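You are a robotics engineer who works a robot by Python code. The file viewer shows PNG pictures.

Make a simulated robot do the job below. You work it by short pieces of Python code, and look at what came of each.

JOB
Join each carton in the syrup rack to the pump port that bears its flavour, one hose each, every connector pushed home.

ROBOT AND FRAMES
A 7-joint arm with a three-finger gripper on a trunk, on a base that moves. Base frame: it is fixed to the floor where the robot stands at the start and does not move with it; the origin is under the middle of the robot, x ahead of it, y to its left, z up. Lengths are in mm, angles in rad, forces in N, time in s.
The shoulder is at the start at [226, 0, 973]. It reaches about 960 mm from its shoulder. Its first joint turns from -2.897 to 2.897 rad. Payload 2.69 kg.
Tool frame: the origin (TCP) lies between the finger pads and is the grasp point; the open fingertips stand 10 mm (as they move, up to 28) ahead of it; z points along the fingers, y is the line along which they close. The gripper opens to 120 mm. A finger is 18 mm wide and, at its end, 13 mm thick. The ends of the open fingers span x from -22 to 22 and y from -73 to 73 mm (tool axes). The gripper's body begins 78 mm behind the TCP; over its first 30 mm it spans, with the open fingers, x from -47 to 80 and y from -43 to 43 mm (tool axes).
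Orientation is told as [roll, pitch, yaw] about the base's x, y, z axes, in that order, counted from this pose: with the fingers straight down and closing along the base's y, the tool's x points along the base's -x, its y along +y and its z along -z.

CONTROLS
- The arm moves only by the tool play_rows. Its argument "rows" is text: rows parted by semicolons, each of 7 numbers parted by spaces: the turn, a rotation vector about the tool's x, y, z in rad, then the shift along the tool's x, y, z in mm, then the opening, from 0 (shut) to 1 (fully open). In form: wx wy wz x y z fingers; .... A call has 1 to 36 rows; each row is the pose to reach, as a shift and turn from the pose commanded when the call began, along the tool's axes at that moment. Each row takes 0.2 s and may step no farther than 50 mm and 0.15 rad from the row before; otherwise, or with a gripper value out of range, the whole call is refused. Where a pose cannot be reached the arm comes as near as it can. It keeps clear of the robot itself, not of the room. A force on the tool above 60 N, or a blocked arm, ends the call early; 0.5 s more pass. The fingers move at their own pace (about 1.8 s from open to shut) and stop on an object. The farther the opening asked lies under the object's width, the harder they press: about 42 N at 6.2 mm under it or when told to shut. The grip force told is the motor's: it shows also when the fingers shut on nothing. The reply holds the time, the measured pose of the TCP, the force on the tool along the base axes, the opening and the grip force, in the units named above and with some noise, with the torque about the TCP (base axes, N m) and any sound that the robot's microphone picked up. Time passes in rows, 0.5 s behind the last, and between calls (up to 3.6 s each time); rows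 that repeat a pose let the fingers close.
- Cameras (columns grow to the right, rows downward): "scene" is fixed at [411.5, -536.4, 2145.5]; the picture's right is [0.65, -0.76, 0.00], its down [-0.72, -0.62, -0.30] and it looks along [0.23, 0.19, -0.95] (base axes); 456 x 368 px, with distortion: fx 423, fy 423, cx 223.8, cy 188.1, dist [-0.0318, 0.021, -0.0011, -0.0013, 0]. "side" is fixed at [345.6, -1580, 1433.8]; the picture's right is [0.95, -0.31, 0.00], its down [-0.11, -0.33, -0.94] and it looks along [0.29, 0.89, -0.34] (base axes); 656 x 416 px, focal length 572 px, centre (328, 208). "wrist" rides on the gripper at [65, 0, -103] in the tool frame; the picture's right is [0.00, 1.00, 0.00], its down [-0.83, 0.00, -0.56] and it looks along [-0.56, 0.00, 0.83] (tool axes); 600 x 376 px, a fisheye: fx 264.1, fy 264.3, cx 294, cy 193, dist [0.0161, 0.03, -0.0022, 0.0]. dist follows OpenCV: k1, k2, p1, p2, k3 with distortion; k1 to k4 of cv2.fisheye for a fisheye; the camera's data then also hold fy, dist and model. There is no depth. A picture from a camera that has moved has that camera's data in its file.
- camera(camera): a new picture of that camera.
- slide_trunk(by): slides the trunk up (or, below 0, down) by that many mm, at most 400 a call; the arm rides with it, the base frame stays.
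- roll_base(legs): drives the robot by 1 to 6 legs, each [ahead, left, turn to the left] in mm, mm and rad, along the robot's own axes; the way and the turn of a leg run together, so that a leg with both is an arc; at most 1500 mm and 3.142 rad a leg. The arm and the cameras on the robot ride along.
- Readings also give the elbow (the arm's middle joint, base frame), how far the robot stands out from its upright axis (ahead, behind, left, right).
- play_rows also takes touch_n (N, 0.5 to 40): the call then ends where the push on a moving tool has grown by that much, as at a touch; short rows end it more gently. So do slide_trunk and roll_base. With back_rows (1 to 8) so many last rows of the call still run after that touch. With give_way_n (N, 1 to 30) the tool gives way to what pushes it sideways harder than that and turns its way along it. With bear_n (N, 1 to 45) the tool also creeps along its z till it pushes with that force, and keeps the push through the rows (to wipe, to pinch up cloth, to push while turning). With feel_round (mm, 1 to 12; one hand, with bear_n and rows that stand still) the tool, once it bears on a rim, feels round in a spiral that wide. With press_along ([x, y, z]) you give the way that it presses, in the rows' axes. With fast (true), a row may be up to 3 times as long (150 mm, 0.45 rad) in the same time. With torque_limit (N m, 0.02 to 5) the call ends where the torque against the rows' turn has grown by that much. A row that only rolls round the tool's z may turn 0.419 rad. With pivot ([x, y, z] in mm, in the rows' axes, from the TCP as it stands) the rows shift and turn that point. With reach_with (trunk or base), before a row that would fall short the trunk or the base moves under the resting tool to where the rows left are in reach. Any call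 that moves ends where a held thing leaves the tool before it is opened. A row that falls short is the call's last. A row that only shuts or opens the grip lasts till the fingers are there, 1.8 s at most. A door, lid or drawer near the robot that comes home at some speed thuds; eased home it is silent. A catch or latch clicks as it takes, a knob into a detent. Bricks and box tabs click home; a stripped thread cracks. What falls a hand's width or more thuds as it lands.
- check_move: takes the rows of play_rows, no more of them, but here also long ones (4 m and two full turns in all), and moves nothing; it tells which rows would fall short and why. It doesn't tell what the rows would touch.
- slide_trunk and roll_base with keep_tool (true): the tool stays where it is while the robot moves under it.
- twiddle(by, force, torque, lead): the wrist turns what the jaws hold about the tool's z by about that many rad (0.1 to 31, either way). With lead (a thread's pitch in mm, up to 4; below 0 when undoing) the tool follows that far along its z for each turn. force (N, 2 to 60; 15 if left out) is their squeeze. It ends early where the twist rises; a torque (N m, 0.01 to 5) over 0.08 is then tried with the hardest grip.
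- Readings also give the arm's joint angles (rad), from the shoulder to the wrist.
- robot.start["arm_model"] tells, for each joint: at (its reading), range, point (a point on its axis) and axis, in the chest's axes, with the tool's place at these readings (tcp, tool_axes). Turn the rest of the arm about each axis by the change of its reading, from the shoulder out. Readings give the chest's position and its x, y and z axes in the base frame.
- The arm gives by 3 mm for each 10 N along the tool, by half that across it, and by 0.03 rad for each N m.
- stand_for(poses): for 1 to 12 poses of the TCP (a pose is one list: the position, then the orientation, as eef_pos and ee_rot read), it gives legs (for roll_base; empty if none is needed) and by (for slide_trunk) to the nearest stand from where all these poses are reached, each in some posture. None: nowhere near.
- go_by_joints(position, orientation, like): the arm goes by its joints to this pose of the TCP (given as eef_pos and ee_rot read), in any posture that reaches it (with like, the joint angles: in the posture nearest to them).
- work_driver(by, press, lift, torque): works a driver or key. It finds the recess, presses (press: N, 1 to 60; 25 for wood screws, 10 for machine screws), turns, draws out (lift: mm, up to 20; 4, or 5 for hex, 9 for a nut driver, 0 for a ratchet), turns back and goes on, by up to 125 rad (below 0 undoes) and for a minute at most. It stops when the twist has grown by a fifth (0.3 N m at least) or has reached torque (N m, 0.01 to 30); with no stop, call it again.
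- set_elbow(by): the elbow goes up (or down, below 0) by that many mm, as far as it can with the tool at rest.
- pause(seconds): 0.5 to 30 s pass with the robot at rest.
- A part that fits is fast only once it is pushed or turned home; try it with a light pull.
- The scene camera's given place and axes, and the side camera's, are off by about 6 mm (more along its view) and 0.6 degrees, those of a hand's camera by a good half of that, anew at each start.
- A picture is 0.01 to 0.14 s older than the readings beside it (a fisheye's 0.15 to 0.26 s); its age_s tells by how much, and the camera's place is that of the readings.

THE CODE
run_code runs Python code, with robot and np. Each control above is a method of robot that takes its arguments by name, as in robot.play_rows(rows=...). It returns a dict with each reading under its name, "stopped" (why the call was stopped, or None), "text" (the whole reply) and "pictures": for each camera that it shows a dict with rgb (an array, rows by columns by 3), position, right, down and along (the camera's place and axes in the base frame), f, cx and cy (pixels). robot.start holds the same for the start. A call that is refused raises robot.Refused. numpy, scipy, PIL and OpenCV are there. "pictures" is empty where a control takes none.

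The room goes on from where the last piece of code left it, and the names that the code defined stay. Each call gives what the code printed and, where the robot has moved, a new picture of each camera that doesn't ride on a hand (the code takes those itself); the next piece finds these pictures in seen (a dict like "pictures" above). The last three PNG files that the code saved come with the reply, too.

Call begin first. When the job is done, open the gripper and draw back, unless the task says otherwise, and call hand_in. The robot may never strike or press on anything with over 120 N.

Request:
begin()

```text
The code runs in /workdir/runs/start0.
t: 0.0
eef_pos: [340.8, -325.4, 998.8]
ee_rot: [0.001, -0.002, -0.001]
force: [0.1, -1.1, -0.2]
torque: [0.0, -0.01, 0.01]
finger_gap: 120.3
grasp_force: 0.1
joint angles: [0.079, 1.934, 1.018, 2.051, 0.972, 1.847, 0.824]
elbow: [551.1, -55.4, 1119.4]
trunk travel left (down, up): [-550.0, 63.0]
robot x, y, heading: [2.6, -0.4, -0.005]
stands out: [628.0, 306.0, 306.0, 407.0]
chest position: [125.0, 0.3, 973.9]
chest axes: [[1.0, 0.0, 0.0], [0.0, 1.0, 0.0], [0.0, 0.0, 1.0]]
at 0 s; pictures: scene, side
```

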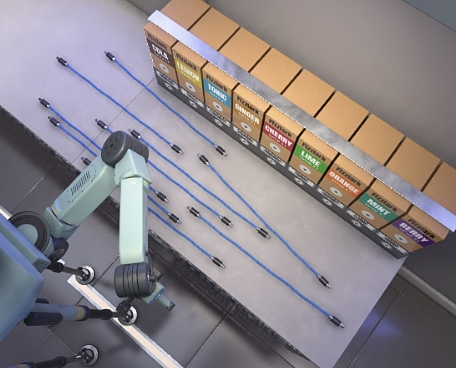

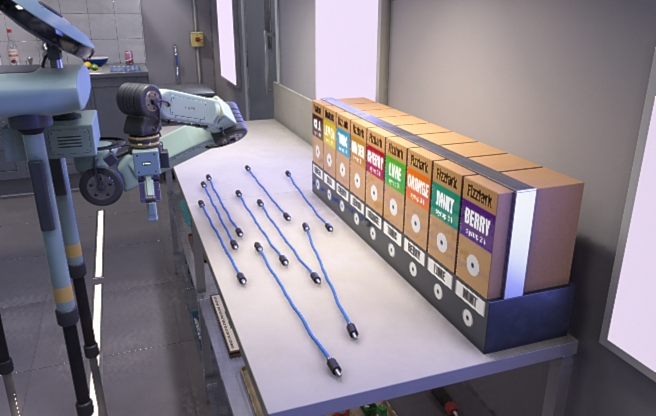

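```python
from PIL import Image
import cv2, json
s=robot.start
for k,v in s.items():
    if k!='pictures': print(k, v)
for k,v in s['pictures'].items():
    print(k,{a:b for a,b in v.items() if a!='rgb'})
def save(rgb,name,sc=2,crop=None):
    im=Image.fromarray(np.asarray(rgb).astype(np.uint8))
    if crop: im=im.crop(crop)
    im=im.resize((int(im.width*sc),int(im.height*sc)),Image.LANCZOS); im.save(name)
save(s['pictures']['scene']['rgb'],'a.png',3)
save(s['pictures']['side']['rgb'],'b.png',2.4)
r=robot.camera(camera='wrist')
print({a:b for a,b in r['pictures']['wrist'].items() if a!='rgb'})
save(r['pictures']['wrist']['rgb'],'c.png',2)
```

```text
stopped None
text t: 0.0
eef_pos: [340.8, -325.4, 998.8]
ee_rot: [0.001, -0.002, -0.001]
force: [0.1, -1.1, -0.2]
torque: [0.0, -0.01, 0.01]
finger_gap: 120.3
grasp_force: 0.1
joint angles: [0.079, 1.934, 1.018, 2.051, 0.972, 1.847, 0.824]
elbow: [551.1, -55.4, 1119.4]
trunk travel left (down, up): [-550.0, 63.0]
robot x, y, heading: [2.6, -0.4, -0.005]
stands out: [628.0, 306.0, 306.0, 407.0]
chest position: [125.0, 0.3, 973.9]
chest axes: [[1.0, 0.0, 0.0], [0.0, 1.0, 0.0], [0.0, 0.0, 1.0]]
t 0.0
eef_pos [340.8, -325.4, 998.8]
ee_rot [0.001, -0.002, -0.001]
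force [0.1, -1.1, -0.2]
torque [0.0, -0.01, 0.01]
finger_gap 120.3
grasp_force 0.1
joint angles [0.079, 1.934, 1.018, 2.051, 0.972, 1.847, 0.824]
elbow [551.1, -55.4, 1119.4]
trunk travel left (down, up) [-550.0, 63.0]
robot x, y, heading [2.6, -0.4, -0.005]
stands out [628.0, 306.0, 306.0, 407.0]
chest position [125.0, 0.3, 973.9]
chest axes [[1.0, 0.0, 0.0], [0.0, 1.0, 0.0], [0.0, 0.0, 1.0]]
arm_model {'at': [0.07819, 1.934, 1.01683, 2.05024, 0.97215, 1.84621, 0.8238], 'range': [[-2.86234, 2.86234], [-1.15192, 2.16421], [-2.56563, 2.56563], [0.03491, 2.56563], [-2.86234, 2.86234], [-2.00713, 2.00713], [-3.00197, 3.00197]], 'point': [[100.0, 0.0, 100.0], [100.0, 0.0, 0.0], [200.6, -7.9, 38.4], [426.6, -55.7, 145.3], [376.3, -152.8, 195.8], [216.1, -325.6, 262.5], [216.1, -325.6, 192.5]], 'axis': [[0.0, 0.0, -1.0], [-0.0782, -0.9969, 0.0], [0.9319, -0.0731, 0.3553], [0.2602, -0.5481, -0.7949], [-0.6541, -0.7056, 0.2724], [0.7333, -0.6799, -0.0002], [-0.0005, -0.0002, -1.0]], 'slides': [False, False, False, False, False, False, False], 'tcp': [216.0, -325.6, 27.1], 'tool_axes': [[-1.0, 0.0007, 0.0005], [0.0007, 1.0, -0.0002], [-0.0005, -0.0002, -1.0]]}
scene {'position': array([ 411.5, -536.4, 2145.5]), 'right': array([ 0.6524, -0.7579,  0.    ]), 'down': array([-0.7234, -0.6227, -0.2981]), 'along': array([ 0.2259,  0.1945, -0.9545]), 'f': 423.0, 'cx': 223.8, 'cy': 188.1, 'fy': 423.0, 'dist': array([-0.0318,  0.021 , -0.0011, -0.0013,  0.    ]), 'model': 'radial', 'age_s': 0.088}
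wrist {'position': array([ 277.9, -326.4, 1103.2]), 'right': array([-0.0047,  1.    ,  0.001 ]), 'down': array([0.8318, 0.0034, 0.555 ]), 'along': array([ 0.555 ,  0.0034, -0.8318]), 'f': 264.1, 'cx': 294.0, 'cy': 193.0, 'fy': 264.3, 'dist': array([ 0.0161,  0.03  , -0.0022,  0.    ]), 'model': 'fisheye', 'age_s': 0.187}
side {'position': array([  345.6, -1580. ,  1433.8]), 'right': array([ 0.9501, -0.312 ,  0.    ]), 'down': array([-0.1072, -0.3263, -0.9392]), 'along': array([ 0.293 ,  0.8923, -0.3435]), 'f': 571.5, 'cx': 328.0, 'cy': 208.0, 'age_s': 0.062}
{'position': array([ 277.9, -326.4, 1103.2]), 'right': array([-0.0047,  1.    ,  0.001 ]), 'down': array([0.8318, 0.0034, 0.555 ]), 'along': array([ 0.555 ,  0.0034, -0.8318]), 'f': 264.1, 'cx': 294.0, 'cy': 193.0, 'fy': 264.3, 'dist': array([ 0.0161,  0.03  , -0.0022,  0.    ]), 'model': 'fisheye', 'age_s': 0.187}
at 0 s; pictures: a.png, b.png, c.png
```

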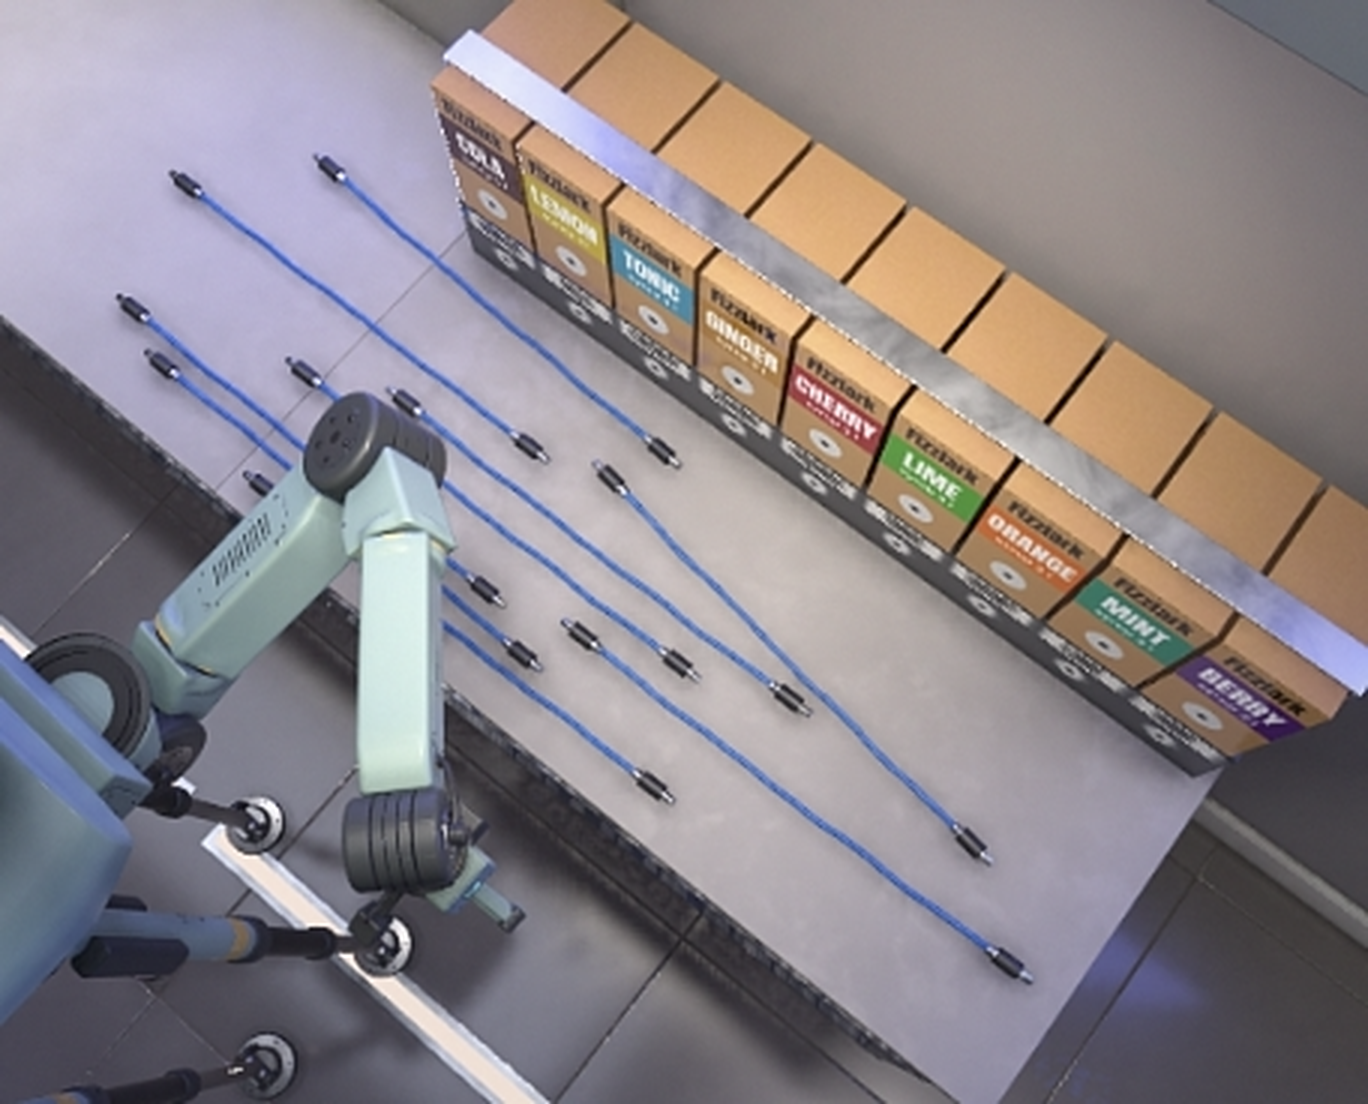

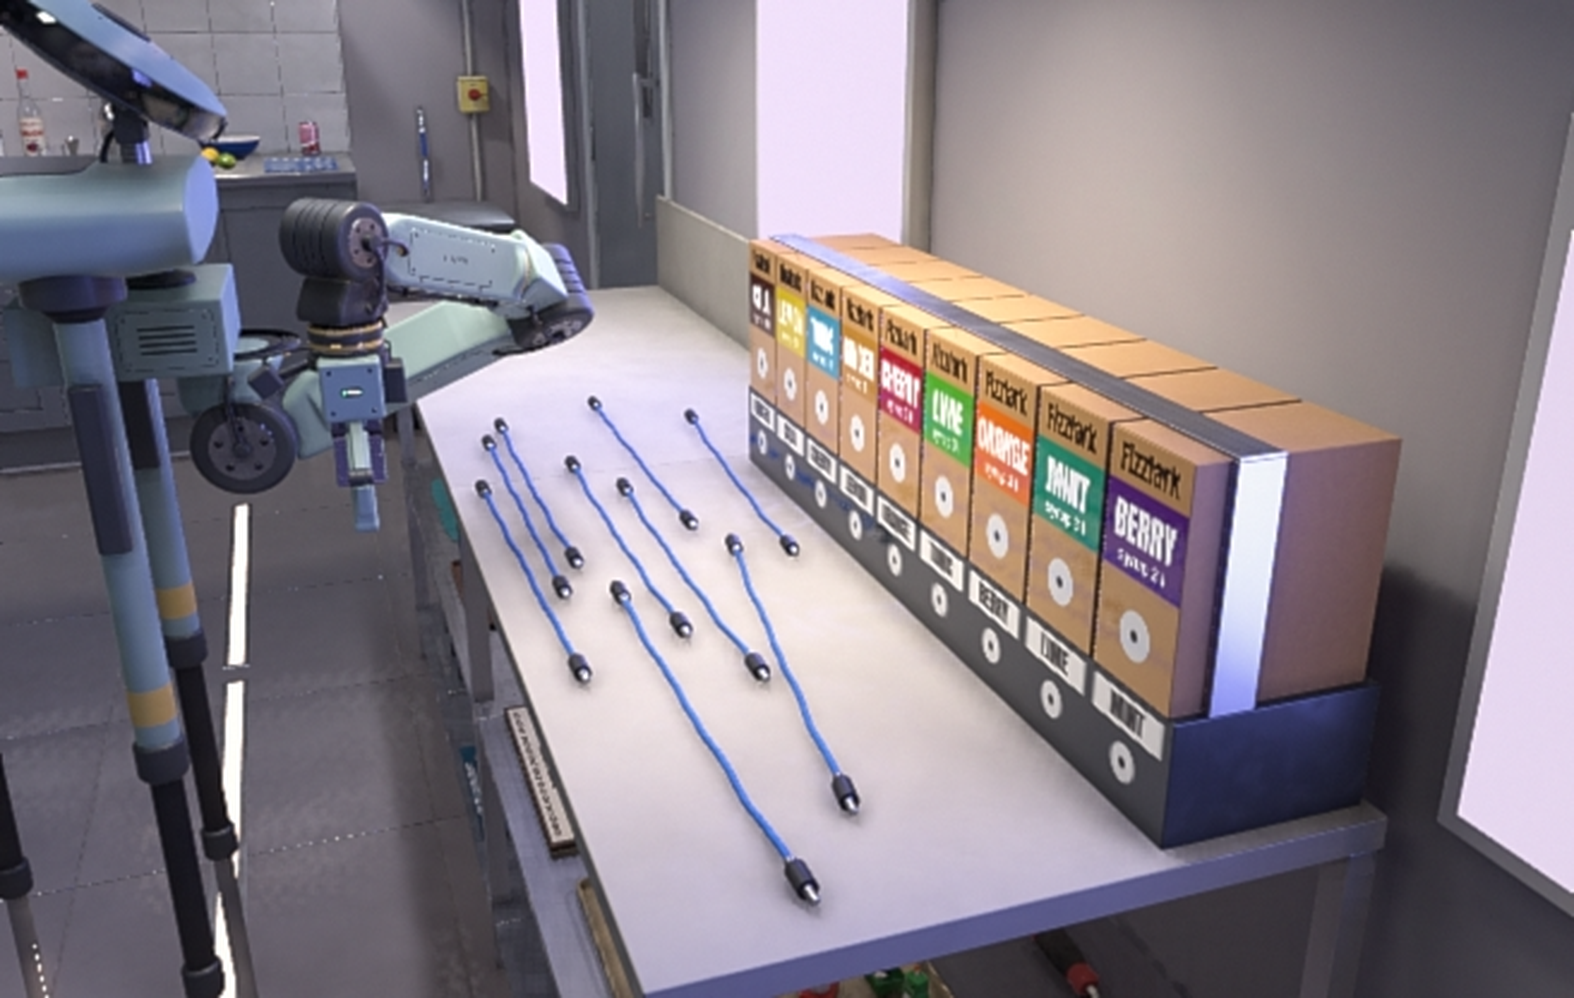

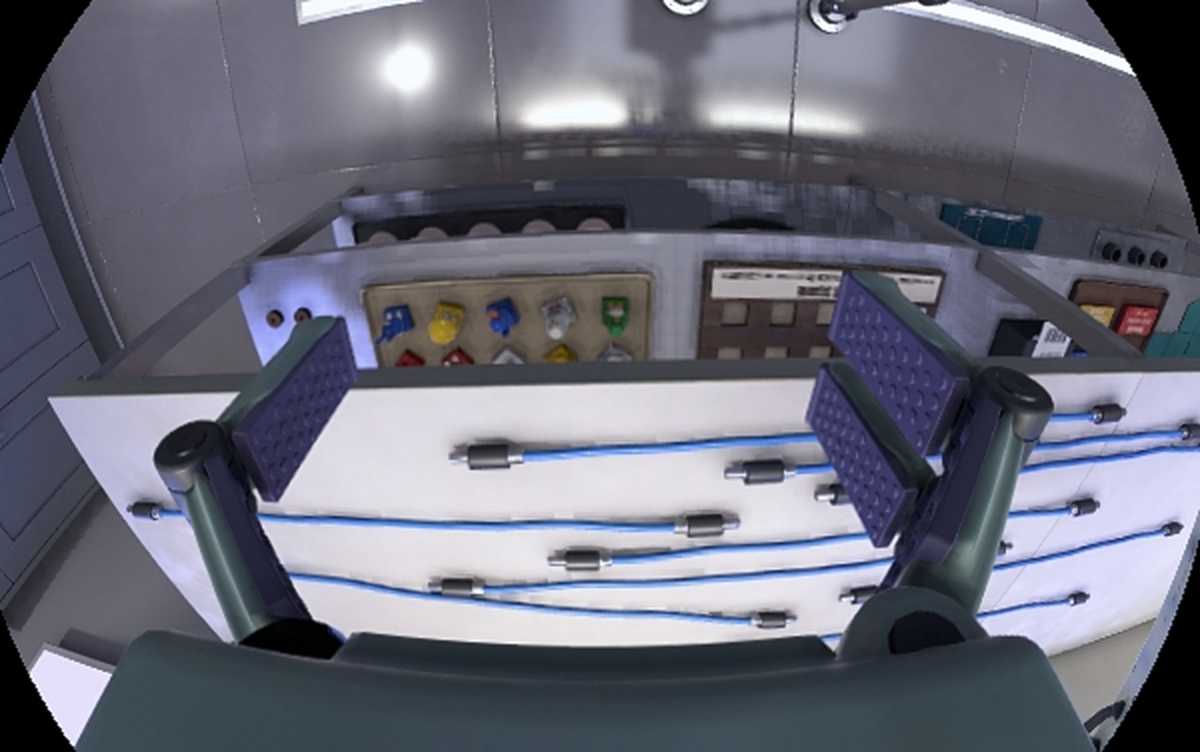

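```python
from scipy.spatial.transform import Rotation as Rot
np.set_printoptions(precision=1,suppress=True,linewidth=150)
def camR(c): return np.array([c['right'],c['down'],c['along']],float)
def Kmat(c): return np.array([[c['f'],0,c['cx']],[0,c.get('fy',c['f']),c['cy']],[0,0,1.]])
def ray(c,uv):
    p=np.array(uv,float).reshape(-1,1,2)
    m=c.get('model')
    if m=='fisheye':
        q=p.reshape(-1,2); x=(q[:,0]-c['cx'])/c['f']; y=(q[:,1]-c['cy'])/c['fy']
        td=np.hypot(x,y); th=td.copy(); k=c['dist']
        for i in range(20):
            th=td/(1+k[0]*th**2+k[1]*th**4+k[2]*th**6+k[3]*th**8)
        sc=np.sin(th)/np.maximum(td,1e-9)
        d=np.stack([x*sc,y*sc,np.cos(th)],1)
    else:
        n=cv2.undistortPoints(p,Kmat(c),np.array(c.get('dist',np.zeros(5)),float)).reshape(-1,2)
        d=np.c_[n,np.ones(len(n))]
    d=d@camR(c); d/=np.linalg.norm(d,axis=1)[:,None]
    return d[0] if np.ndim(uv)==1 else d
def proj(c,P):
    Q=(np.array(P,float).reshape(-1,3)-c['position'])@camR(c).T
    if c.get('model')=='fisheye':
        r=np.hypot(Q[:,0],Q[:,1]); th=np.arctan2(r,Q[:,2]); k=c['dist']
        td=th*(1+k[0]*th**2+k[1]*th**4+k[2]*th**6+k[3]*th**8)
        uv=np.stack([c['f']*td*Q[:,0]/np.maximum(r,1e-9)+c['cx'],c['fy']*td*Q[:,1]/np.maximum(r,1e-9)+c['cy']],1)
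    else:
        uv=cv2.projectPoints(Q.reshape(-1,1,3),np.zeros(3),np.zeros(3),Kmat(c),np.array(c.get('dist',np.zeros(5)),float))[0].reshape(-1,2)
    return uv[0] if np.ndim(P)==1 else uv
def tri(obs):
    A=np.zeros((3,3));b=np.zeros(3)
    for c,uv in obs:
        d=ray(c,uv);M=np.eye(3)-np.outer(d,d);A+=M;b+=M@c['position']
    P=np.linalg.solve(A,b)
    return P,[float(np.round(np.linalg.norm(proj(c,P)-uv),1)) for c,uv in obs]
def onplane(c,uv,ax,val):
    d=ray(c,uv); t=(val-c['position'][ax])/d[...,ax]
    return c['position']+(d*t[...,None] if np.ndim(t) else d*t)
SC=s['pictures']['scene'];SD=s['pictures']['side']
def a3(x,y): return ((x+.5)/3-.5,(y+.5)/3-.5)
def b3(x,y): return ((x+.5)/2.4-.5,(y+.5)/2.4-.5)
for n,a,b in [('h1',(1008,963),(802,878)),('h2',(970,841),(846,792)),('h3',(790,698),(758,666)),('h4',(678,662),(681,625)),('h5',(653,786),(580,667)),('far',(184,183),(594,403)),('far2',(328,167),(691,416)),
  ('berry',(1202,716),(1134,636)),('mint',(1103,645),(1059,581)),('orange',(1007,575),(996,536)),('lime',(915,508),(943,495)),('cherry',(825,442),(897,463)),('ginger',(738,380),(857,433)),('tonic',(653,320),(821,407)),('lemon',(571,261),(790,383)),('cola',(492,205),(762,362)),
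  ('p9',(1158,738),(1121,761)),('p8',(1069,670),(1051,698)),('p1',(506,259),(762,441))]:
    print(n,*tri([(SC,a3(*a)),(SD,b3(*b))]))
```

```text
h1 [ 620.6 -789.5  838.2] [1.6, 2.6]
h2 [ 691.7 -689.4  836.3] [1.5, 2.3]
h3 [ 687.7 -457.5  837.1] [1.1, 1.5]
h4 [ 640.8 -343.3  835.6] [1.1, 1.4]
h5 [ 525.4 -409.3  838.1] [1.0, 1.3]
far [703.4 486.6 836.8] [0.1, 0.1]
far2 [831.2 371.3 836.4] [0.1, 0.0]
berry [ 893.1 -768.1  981. ] [1.7, 2.6]
mint [ 888.8 -658.5  981.6] [1.5, 2.1]
orange [ 885.6 -548.3  980.6] [1.5, 1.9]
lime [ 881.8 -439.8  982.7] [1.2, 1.5]
cherry [ 879.5 -329.4  980.4] [1.2, 1.5]
ginger [ 875.5 -221.2  981.2] [1.0, 1.1]
tonic [ 871.  -112.3  981.3] [0.8, 0.8]
lemon [867.6  -3.4 982.4] [0.5, 0.5]
cola [863.5 104.3 983.3] [0.2, 0.2]
p9 [ 891.  -768.7  872.8] [1.3, 2.0]
p8 [ 889.3 -658.7  872.4] [1.3, 2.0]
p1 [863.6 103.9 874.4] [0.5, 0.5]
at 0 s; pictures: none, as the robot has not moved
```

```python
R0=np.diag([-1.,1,-1])
def Rof(rpy): return Rot.from_euler('xyz',rpy).as_matrix()@R0
def rpyof(R): return Rot.from_matrix(R@R0.T).as_euler('xyz')
class S: pass
st=S(); st.r=r; st.grip=1.0
def upd(r):
    st.r=r; st.p=np.array(r['eef_pos'],float); st.R=Rof(r['ee_rot']); return r
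upd(r); st.cp=st.p.copy(); st.cR=st.R.copy()
def sync(): st.cp=st.p.copy(); st.cR=st.R.copy()
def brief(r,tag=''):
    snd=[l for l in r['text'].split('\n') if not any(l.startswith(k) for k in ('t:','eef_pos','ee_rot','force:','torque','finger_gap','grasp_force','joint angles','elbow','trunk travel','robot x','stands out','chest'))]
    print(tag,'t',r['t'],'p',r['eef_pos'],'rpy',r['ee_rot'],'F',r['force'],'gap',r['finger_gap'],'gf',r['grasp_force'],'elb',r['elbow'],'STOP' if r['stopped'] else '',r['stopped'] or '',snd or '')
def rowtxt(poses):
    out=[]
    for p,R,g in poses:
        w=Rot.from_matrix(st.cR.T@R).as_rotvec(); d=st.cR.T@(np.array(p)-st.cp)
        out.append('%.5f %.5f %.5f %.2f %.2f %.2f %.4f'%(*w,*d,g))
    return '; '.join(out)
def interp(p0,Ra,p1,Rb,g,step=35,rstep=0.11,n=None):
    w=Rot.from_matrix(Ra.T@Rb).as_rotvec()
    n=n or int(max(1,np.ceil(np.linalg.norm(np.array(p1)-p0)/step),np.ceil(np.linalg.norm(w)/rstep)))
    return [(p0+(np.array(p1)-p0)*i/n,Ra@Rot.from_rotvec(w*i/n).as_matrix(),g) for i in range(1,n+1)]
def play(poses,quiet=False,tag='',**kw):
    for i in range(0,len(poses),36):
        ch=poses[i:i+36]
        r=upd(robot.play_rows(rows=rowtxt(ch),**kw))
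        st.grip=ch[-1][2]
        if r['stopped'] or 'bear_n' in kw or 'give_way_n' in kw:
            sync()
            if r['stopped']: break
        else:
            st.cp=np.array(ch[-1][0],float); st.cR=ch[-1][1].copy()
    if not quiet or r['stopped']: brief(r,tag)
    return r
def move(p=None,R=None,g=None,step=35,rstep=0.11,hold=0,**kw):
    p=st.cp if p is None else np.array(p,float); R=st.cR if R is None else R; g=st.grip if g is None else g
    ps=interp(st.cp,st.cR,p,R,g,step,rstep); ps+= [ps[-1]]*hold
    return play(ps,**kw)
def grip(g,n=1,**kw): return play([(st.cp,st.cR,g)]*n,**kw)
def wrist(name=None,sc=2,crop=None):
    r=upd(robot.camera(camera='wrist')); c=r['pictures']['wrist']; c['tp']=st.p.copy(); c['tR']=st.R.copy(); c['gap']=r['finger_gap']
    if name: save(c['rgb'],name,sc,crop)
    return c
def cam(n,name=None,sc=2,crop=None):
    c=upd(robot.camera(camera=n))['pictures'][n]
    if name: save(c['rgb'],name,sc,crop)
    return c
r=grip(0.18,2); print(r['text'])
w18=wrist('a.png'); sd=cam('side','b.png',6,(90,110,210,240))
```

```text
Traceback (most recent call last):
  File "code3", line 9, in <module>
    upd(r); st.cp=st.p.copy(); st.cR=st.R.copy()
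    ~~~^^^
  File "code3", line 8, in upd
    st.r=r; st.p=np.array(r['eef_pos'],float); st.R=Rof(r['ee_rot']); return r
                          ~^^^^^^^^^^^
KeyError: 'eef_pos'
at 0 s; pictures: none, as the robot has not moved
```

```python
print(r.keys(), r['text'])
```

```text
dict_keys(['stopped', 'text', 'taken', 'pictures']) taken
at 0 s; pictures: none, as the robot has not moved
```

```python
upd(s); st.cp=st.p.copy(); st.cR=st.R.copy()
def sync(): st.cp=st.p.copy(); st.cR=st.R.copy()
def brief(r,tag=''):
    snd=[l for l in r['text'].split('\n') if not any(l.startswith(k) for k in ('t:','eef_pos','ee_rot','force:','torque','finger_gap','grasp_force','joint angles','elbow','trunk travel','robot x','stands out','chest'))]
    print(tag,'t',r['t'],'p',r['eef_pos'],'rpy',r['ee_rot'],'F',r['force'],'gap',r['finger_gap'],'gf',r['grasp_force'],'elb',r['elbow'],'STOP' if r['stopped'] else '',r['stopped'] or '',snd or '')
def rowtxt(poses):
    out=[]
    for p,R,g in poses:
        w=Rot.from_matrix(st.cR.T@R).as_rotvec(); d=st.cR.T@(np.array(p)-st.cp)
        out.append('%.5f %.5f %.5f %.2f %.2f %.2f %.4f'%(*w,*d,g))
    return '; '.join(out)
def interp(p0,Ra,p1,Rb,g,step=35,rstep=0.11,n=None):
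    w=Rot.from_matrix(Ra.T@Rb).as_rotvec()
    n=n or int(max(1,np.ceil(np.linalg.norm(np.array(p1)-p0)/step),np.ceil(np.linalg.norm(w)/rstep)))
    return [(p0+(np.array(p1)-p0)*i/n,Ra@Rot.from_rotvec(w*i/n).as_matrix(),g) for i in range(1,n+1)]
def play(poses,quiet=False,tag='',**kw):
    for i in range(0,len(poses),36):
        ch=poses[i:i+36]
        r=upd(robot.play_rows(rows=rowtxt(ch),**kw))
        st.grip=ch[-1][2]
        if r['stopped'] or 'bear_n' in kw or 'give_way_n' in kw:
            sync()
            if r['stopped']: break
        else:
            st.cp=np.array(ch[-1][0],float); st.cR=ch[-1][1].copy()
    if not quiet or r['stopped']: brief(r,tag)
    return r
def move(p=None,R=None,g=None,step=35,rstep=0.11,hold=0,**kw):
    p=st.cp if p is None else np.array(p,float); R=st.cR if R is None else R; g=st.grip if g is None else g
    ps=interp(st.cp,st.cR,p,R,g,step,rstep); ps+= [ps[-1]]*hold
    return play(ps,**kw)
def grip(g,n=1,**kw): return play([(st.cp,st.cR,g)]*n,**kw)
def wrist(name=None,sc=2,crop=None):
    c=robot.camera(camera='wrist')['pictures']['wrist']; c['tp']=st.p.copy(); c['tR']=st.R.copy(); c['gap']=st.r['finger_gap']
    if name: save(c['rgb'],name,sc,crop)
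    return c
def cam(n,name=None,sc=2,crop=None):
    c=robot.camera(camera=n)['pictures'][n]
    if name: save(c['rgb'],name,sc,crop)
    return c
r=grip(0.16,2); print(r['text'], r['pictures'].keys())
w18=wrist('a.png'); sd=cam('side','b.png',6,(90,110,210,240))
```

```text
t 1.8 p [340.7, -325.4, 998.9] rpy [0.001, 0.0, -0.002] F [-0.9, 0.1, 1.2] gap 18.8 gf 0.1 elb [551.1, -55.4, 1119.4]   ['mean force: [0.03, -0.07, -0.19]', "joints allow a turn about the tool's z of: [2.269, -3.84]"]
t: 1.8
eef_pos: [340.7, -325.4, 998.9]
ee_rot: [0.001, 0.0, -0.002]
force: [-0.9, 0.1, 1.2]
mean force: [0.03, -0.07, -0.19]
torque: [-0.02, 0.02, 0.02]
finger_gap: 18.8
grasp_force: 0.1
joint angles: [0.079, 1.934, 1.016, 2.051, 0.972, 1.847, 0.824]
elbow: [551.1, -55.4, 1119.4]
joints allow a turn about the tool's z of: [2.269, -3.84]
trunk travel left (down, up): [-550.0, 63.0]
robot x, y, heading: [2.6, -0.4, -0.005]
stands out: [628.0, 306.0, 306.0, 377.0]
chest position: [125.0, 0.3, 973.9]
chest axes: [[1.0, 0.0, 0.0], [0.0, 1.0, 0.0], [0.0, 0.0, 1.0]] dict_keys([])
at 2 s; pictures: scene, side, a.png, b.png
```

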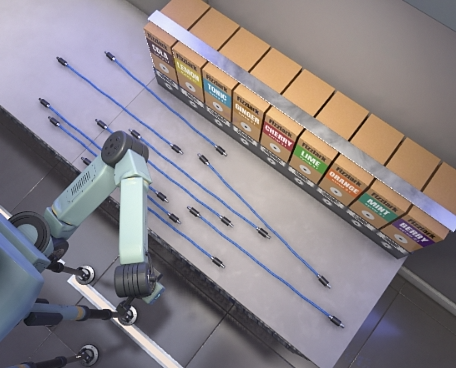

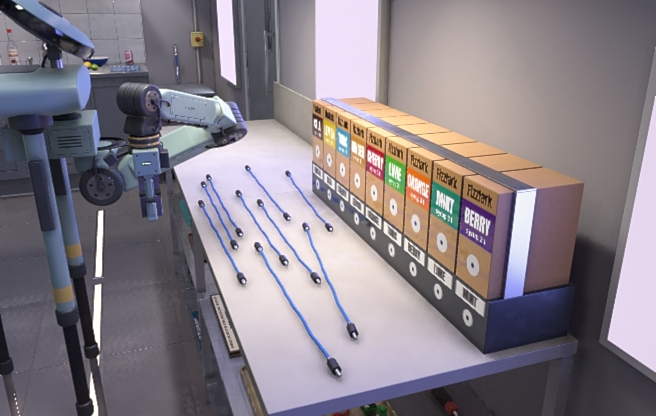

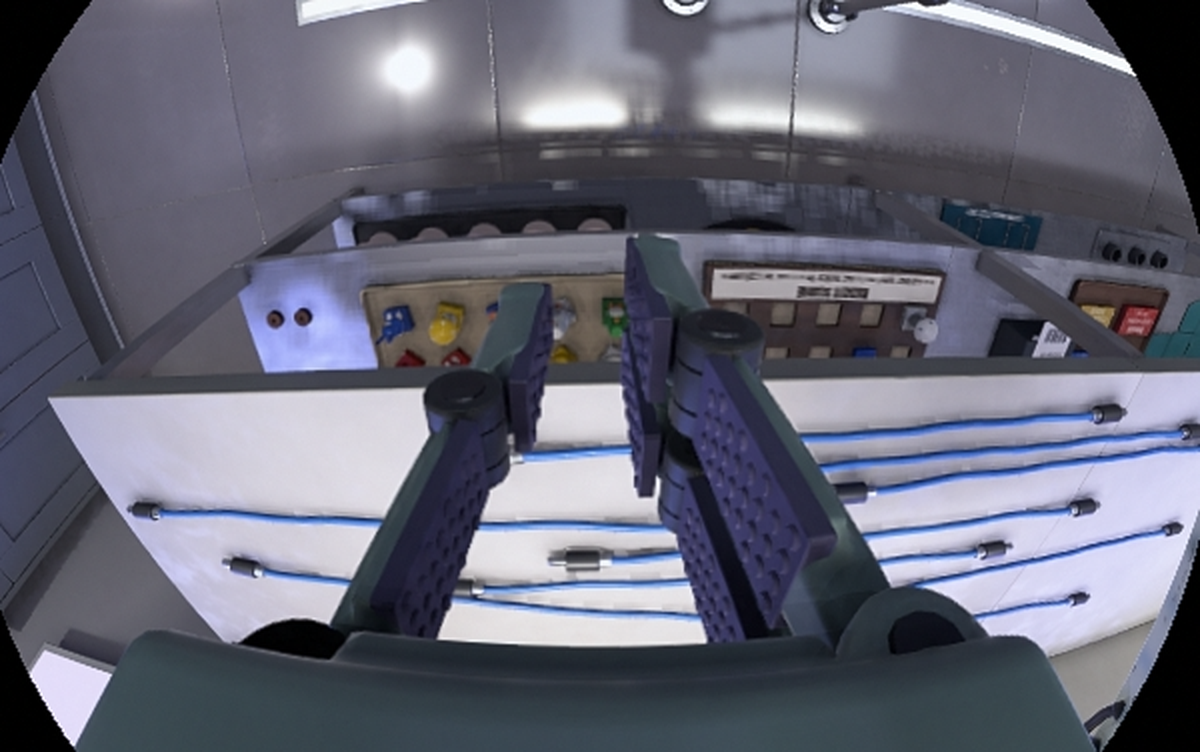

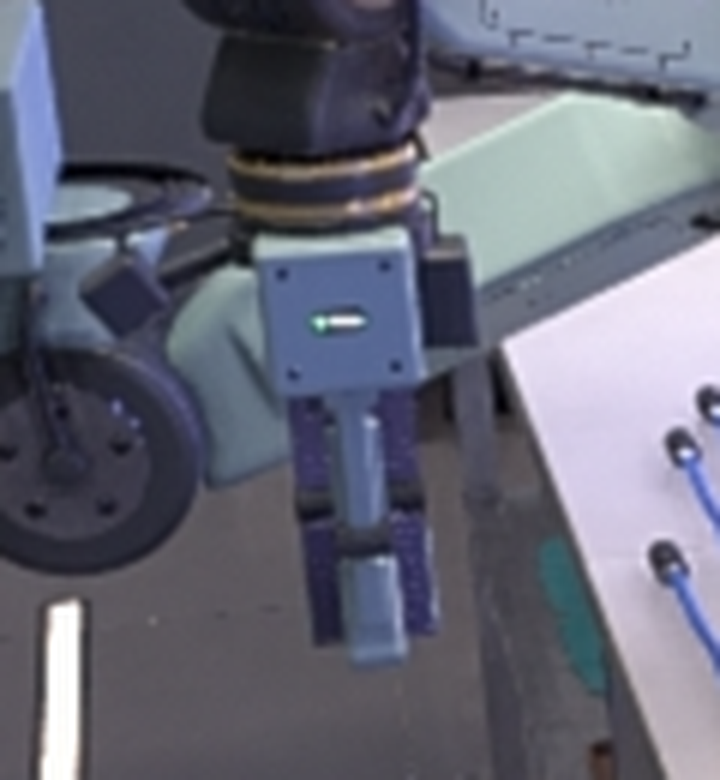

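```python
r=upd(robot.slide_trunk(by=50)); sync(); brief(r)
r=upd(robot.roll_base(legs=[[0,-300,0]])); sync(); print(r['text'])
ps=interp(st.cp,st.cR,np.array([660,-330,1040.]),Rof([0,-0.5,0]),0.5)
print(robot.check_move(rows=rowtxt(ps))['text'])
```

```text
t 2.7 p [341.5, -325.2, 1050.5] rpy [0.001, 0.0, -0.002] F [0.3, 0.2, 0.1] gap 18.8 gf 0.1 elb [553.6, -54.7, 1169.1]   
t: 5.7
eef_pos: [341.0, -627.1, 1050.1]
ee_rot: [0.0, 0.002, -0.004]
force: [-0.5, 1.2, -0.2]
torque: [-0.01, -0.03, -0.01]
finger_gap: 18.8
grasp_force: 0.1
joint angles: [0.079, 1.937, 1.014, 2.046, 0.969, 1.847, 0.826]
elbow: [554.7, -357.6, 1168.4]
trunk travel left (down, up): [-598.0, 15.0]
robot x, y, heading: [1.8, -300.9, -0.008]
stands out: [628.0, 306.0, 306.0, 377.0]
chest position: [124.0, -299.2, 1021.6]
chest axes: [[1.0, -0.0032, 0.0], [0.0032, 1.0, -0.0003], [0.0, 0.0003, 1.0]]
every row is in reach
at 6 s; pictures: scene, side
```

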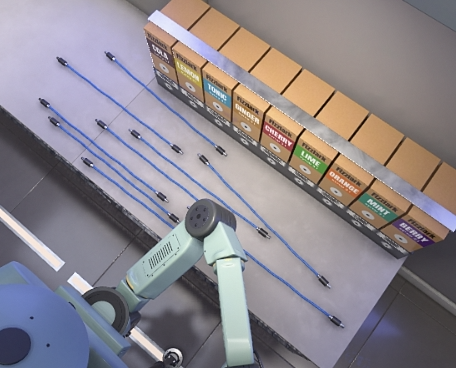

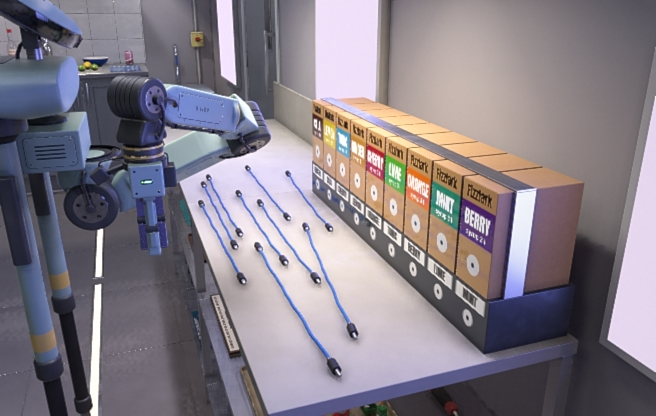

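```python
r=move([700,-600,960],Rof([0,-0.6,0]),1.0,hold=1); print(r['joint angles'])
V=[wrist('a.png')]
r=move([700,-330,960],hold=1); print(r['joint angles'])
V.append(wrist('b.png'))
```

```text
t 8.5 p [701.4, -599.0, 960.7] rpy [-0.004, -0.594, 0.002] F [-0.3, 0.0, -0.4] gap 119.8 gf 0.1 elb [565.8, -236.5, 1130.5]   ["joints allow a turn about the tool's z of: [1.396, -4.712]"]
[-0.288, 1.859, 1.422, 1.911, 1.847, 1.649, 1.52]
 t 10.7 p [698.7, -330.0, 959.4] rpy [-0.005, -0.596, 0.003] F [0.4, -0.3, -0.1] gap 119.8 gf 0.0 elb [426.3, -7.1, 1084.4]   ["joints allow a turn about the tool's z of: [1.047, -5.061]"]
[-1.077, 1.716, 1.223, 2.271, 1.796, 1.529, 1.923]
at 11 s; pictures: scene, side, a.png, b.png
```

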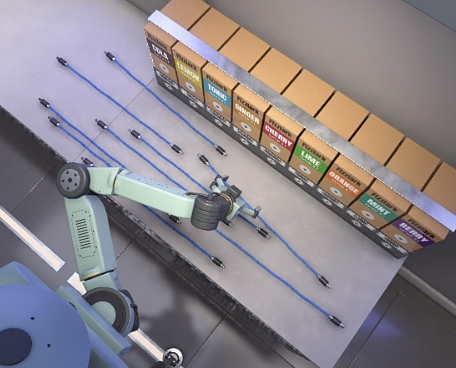

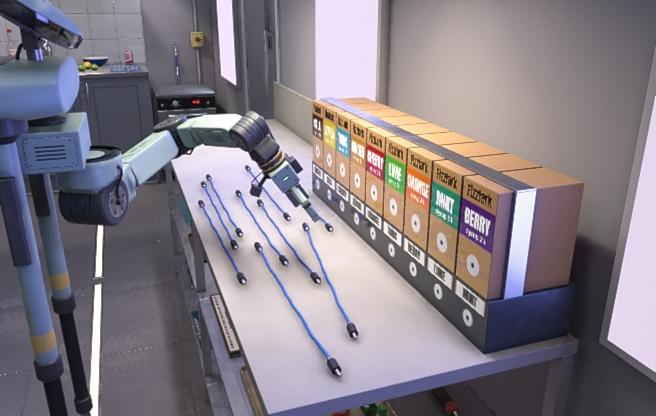

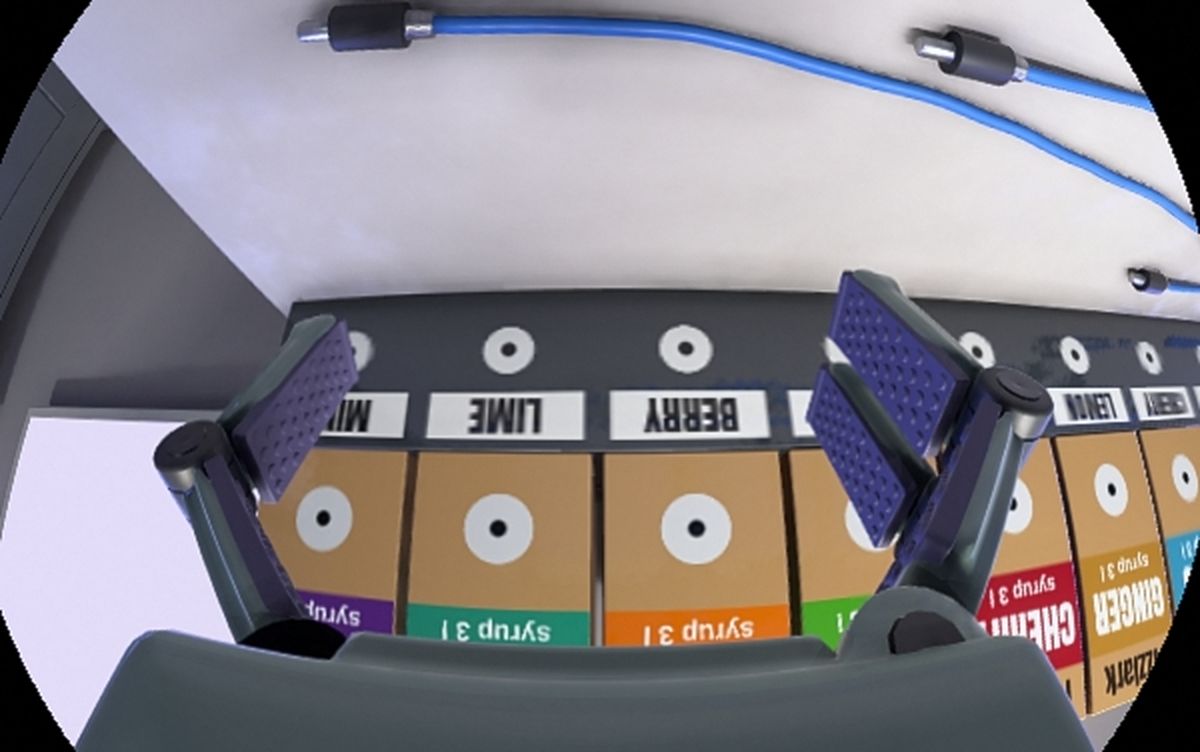

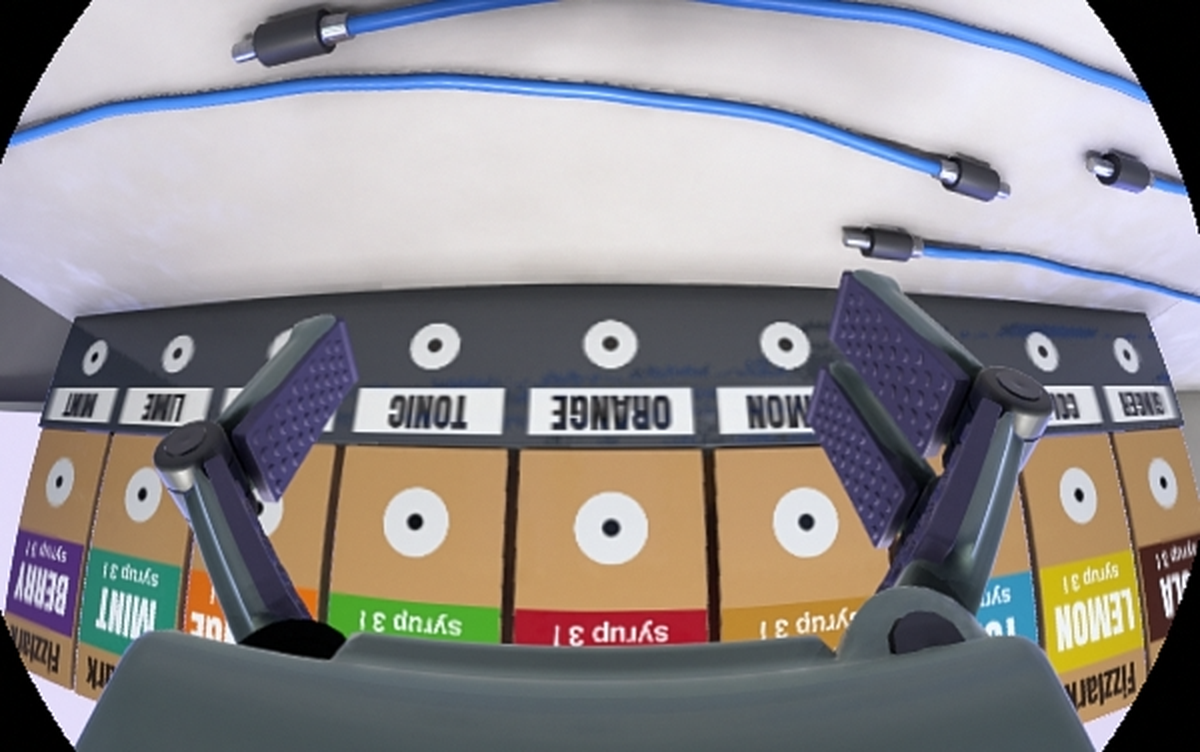

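```python
for p,rpy in [([780,-330,930],[0,-0.5,0]),([780,-220,990],[0,-0.35,0.3]),([760,-110,930],[0,-0.6,-0.3]),([770,-20,940],[0,-0.5,0.2]),([760,60,940],[0,-0.5,0.2]),([760,-160,900],[0.25,-0.3,0]),([780,-440,900],[0,-0.3,0]),([780,-550,1000],[-0.25,-0.7,0]),([790,-660,930],[0,-0.5,-0.3]),([790,-760,930],[0,-0.5,0.0]),([760,-700,900],[0,-0.15,0.3])]:
    r=move(p,Rof(rpy),hold=3)
    V.append(wrist())
save(V[5]['rgb'],'a.png');save(V[6]['rgb'],'b.png');save(V[-1]['rgb'],'c.png')
```

```text
t 12.0 p [777.6, -330.2, 930.9] rpy [0.002, -0.502, 0.0] F [0.4, -0.4, -0.1] gap 119.8 gf 0.1 elb [466.4, -32.9, 1074.7]   ['mean force: [0.29, -0.11, 0.04]', "joints allow a turn about the tool's z of: [0.873, -5.236]"]
 t 13.4 p [778.7, -219.1, 991.0] rpy [-0.001, -0.349, 0.297] F [0.2, 0.0, 1.1] gap 119.8 gf 0.0 elb [437.5, -18.4, 1107.4]   ['mean force: [-0.14, 0.18, -0.19]', "joints allow a turn about the tool's z of: [0.873, -5.061]"]
 t 15.3 p [759.5, -109.1, 930.1] rpy [0.006, -0.605, -0.302] F [-0.3, 0.5, -0.9] gap 119.8 gf 0.1 elb [314.2, 48.2, 995.2]   ['mean force: [0.01, 0.27, -0.33]', "joints allow a turn about the tool's z of: [0.0, -6.109]"]
 t 17.0 p [769.5, -19.6, 939.1] rpy [0.003, -0.496, 0.2] F [-0.4, -0.4, 0.3] gap 119.8 gf 0.0 elb [326.5, 47.3, 1035.6]   ['mean force: [0.14, 0.54, -0.55]', "joints allow a turn about the tool's z of: [0.349, -5.934]"]
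 t 18.3 p [760.0, 59.0, 940.0] rpy [0.001, -0.496, 0.198] F [-0.2, -0.5, 0.6] gap 119.8 gf 0.0 elb [305.5, 50.2, 1032.7]   ['mean force: [0.14, 0.72, 0.14]', "joints allow a turn about the tool's z of: [0.175, -6.109]"]
 t 20.4 p [760.0, -161.4, 900.4] rpy [0.248, -0.303, 0.002] F [-0.4, -0.7, 0.2] gap 119.8 gf 0.0 elb [411.4, 5.5, 1070.1]   ['mean force: [-0.13, -0.34, -0.07]', "joints allow a turn about the tool's z of: [0.524, -5.411]"]
 t 22.9 p [779.8, -437.9, 900.2] rpy [0.004, -0.297, -0.003] F [-0.1, 0.8, -0.2] gap 119.8 gf 0.1 elb [539.7, -125.8, 1060.5]   ['mean force: [0.06, -0.18, -0.05]', "joints allow a turn about the tool's z of: [0.873, -5.061]"]
 t 24.6 p [778.3, -548.1, 1000.3] rpy [-0.256, -0.701, 0.003] F [-0.3, -0.2, 0.7] gap 119.8 gf 0.1 elb [548.4, -148.2, 1080.0]   ['mean force: [-0.13, -0.3, 0.22]', "joints allow a turn about the tool's z of: [1.222, -5.236]"]
 t 26.3 p [790.1, -657.8, 927.6] rpy [0.001, -0.497, -0.301] F [-1.3, 0.2, 0.3] gap 119.8 gf 0.0 elb [579.4, -281.0, 1078.7]   ['mean force: [-0.09, -0.29, 0.09]', "joints allow a turn about the tool's z of: [0.873, -5.411]"]
 t 27.5 p [790.4, -757.4, 928.9] rpy [0.001, -0.497, -0.001] F [-0.2, 0.1, 0.9] gap 119.8 gf 0.1 elb [558.6, -418.9, 1086.2]   ['mean force: [0.52, -0.66, 0.26]', "joints allow a turn about the tool's z of: [1.047, -5.061]"]
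 t 29.2 p [760.0, -698.2, 899.7] rpy [-0.005, -0.148, 0.299] F [-0.6, 0.4, 0.2] gap 119.8 gf 0.1 elb [573.5, -388.0, 1060.5]   ['mean force: [-0.3, 0.3, 0.28]', "joints allow a turn about the tool's z of: [1.222, -4.712]"]
at 29 s; pictures: scene, side, a.png, b.png, c.png
```

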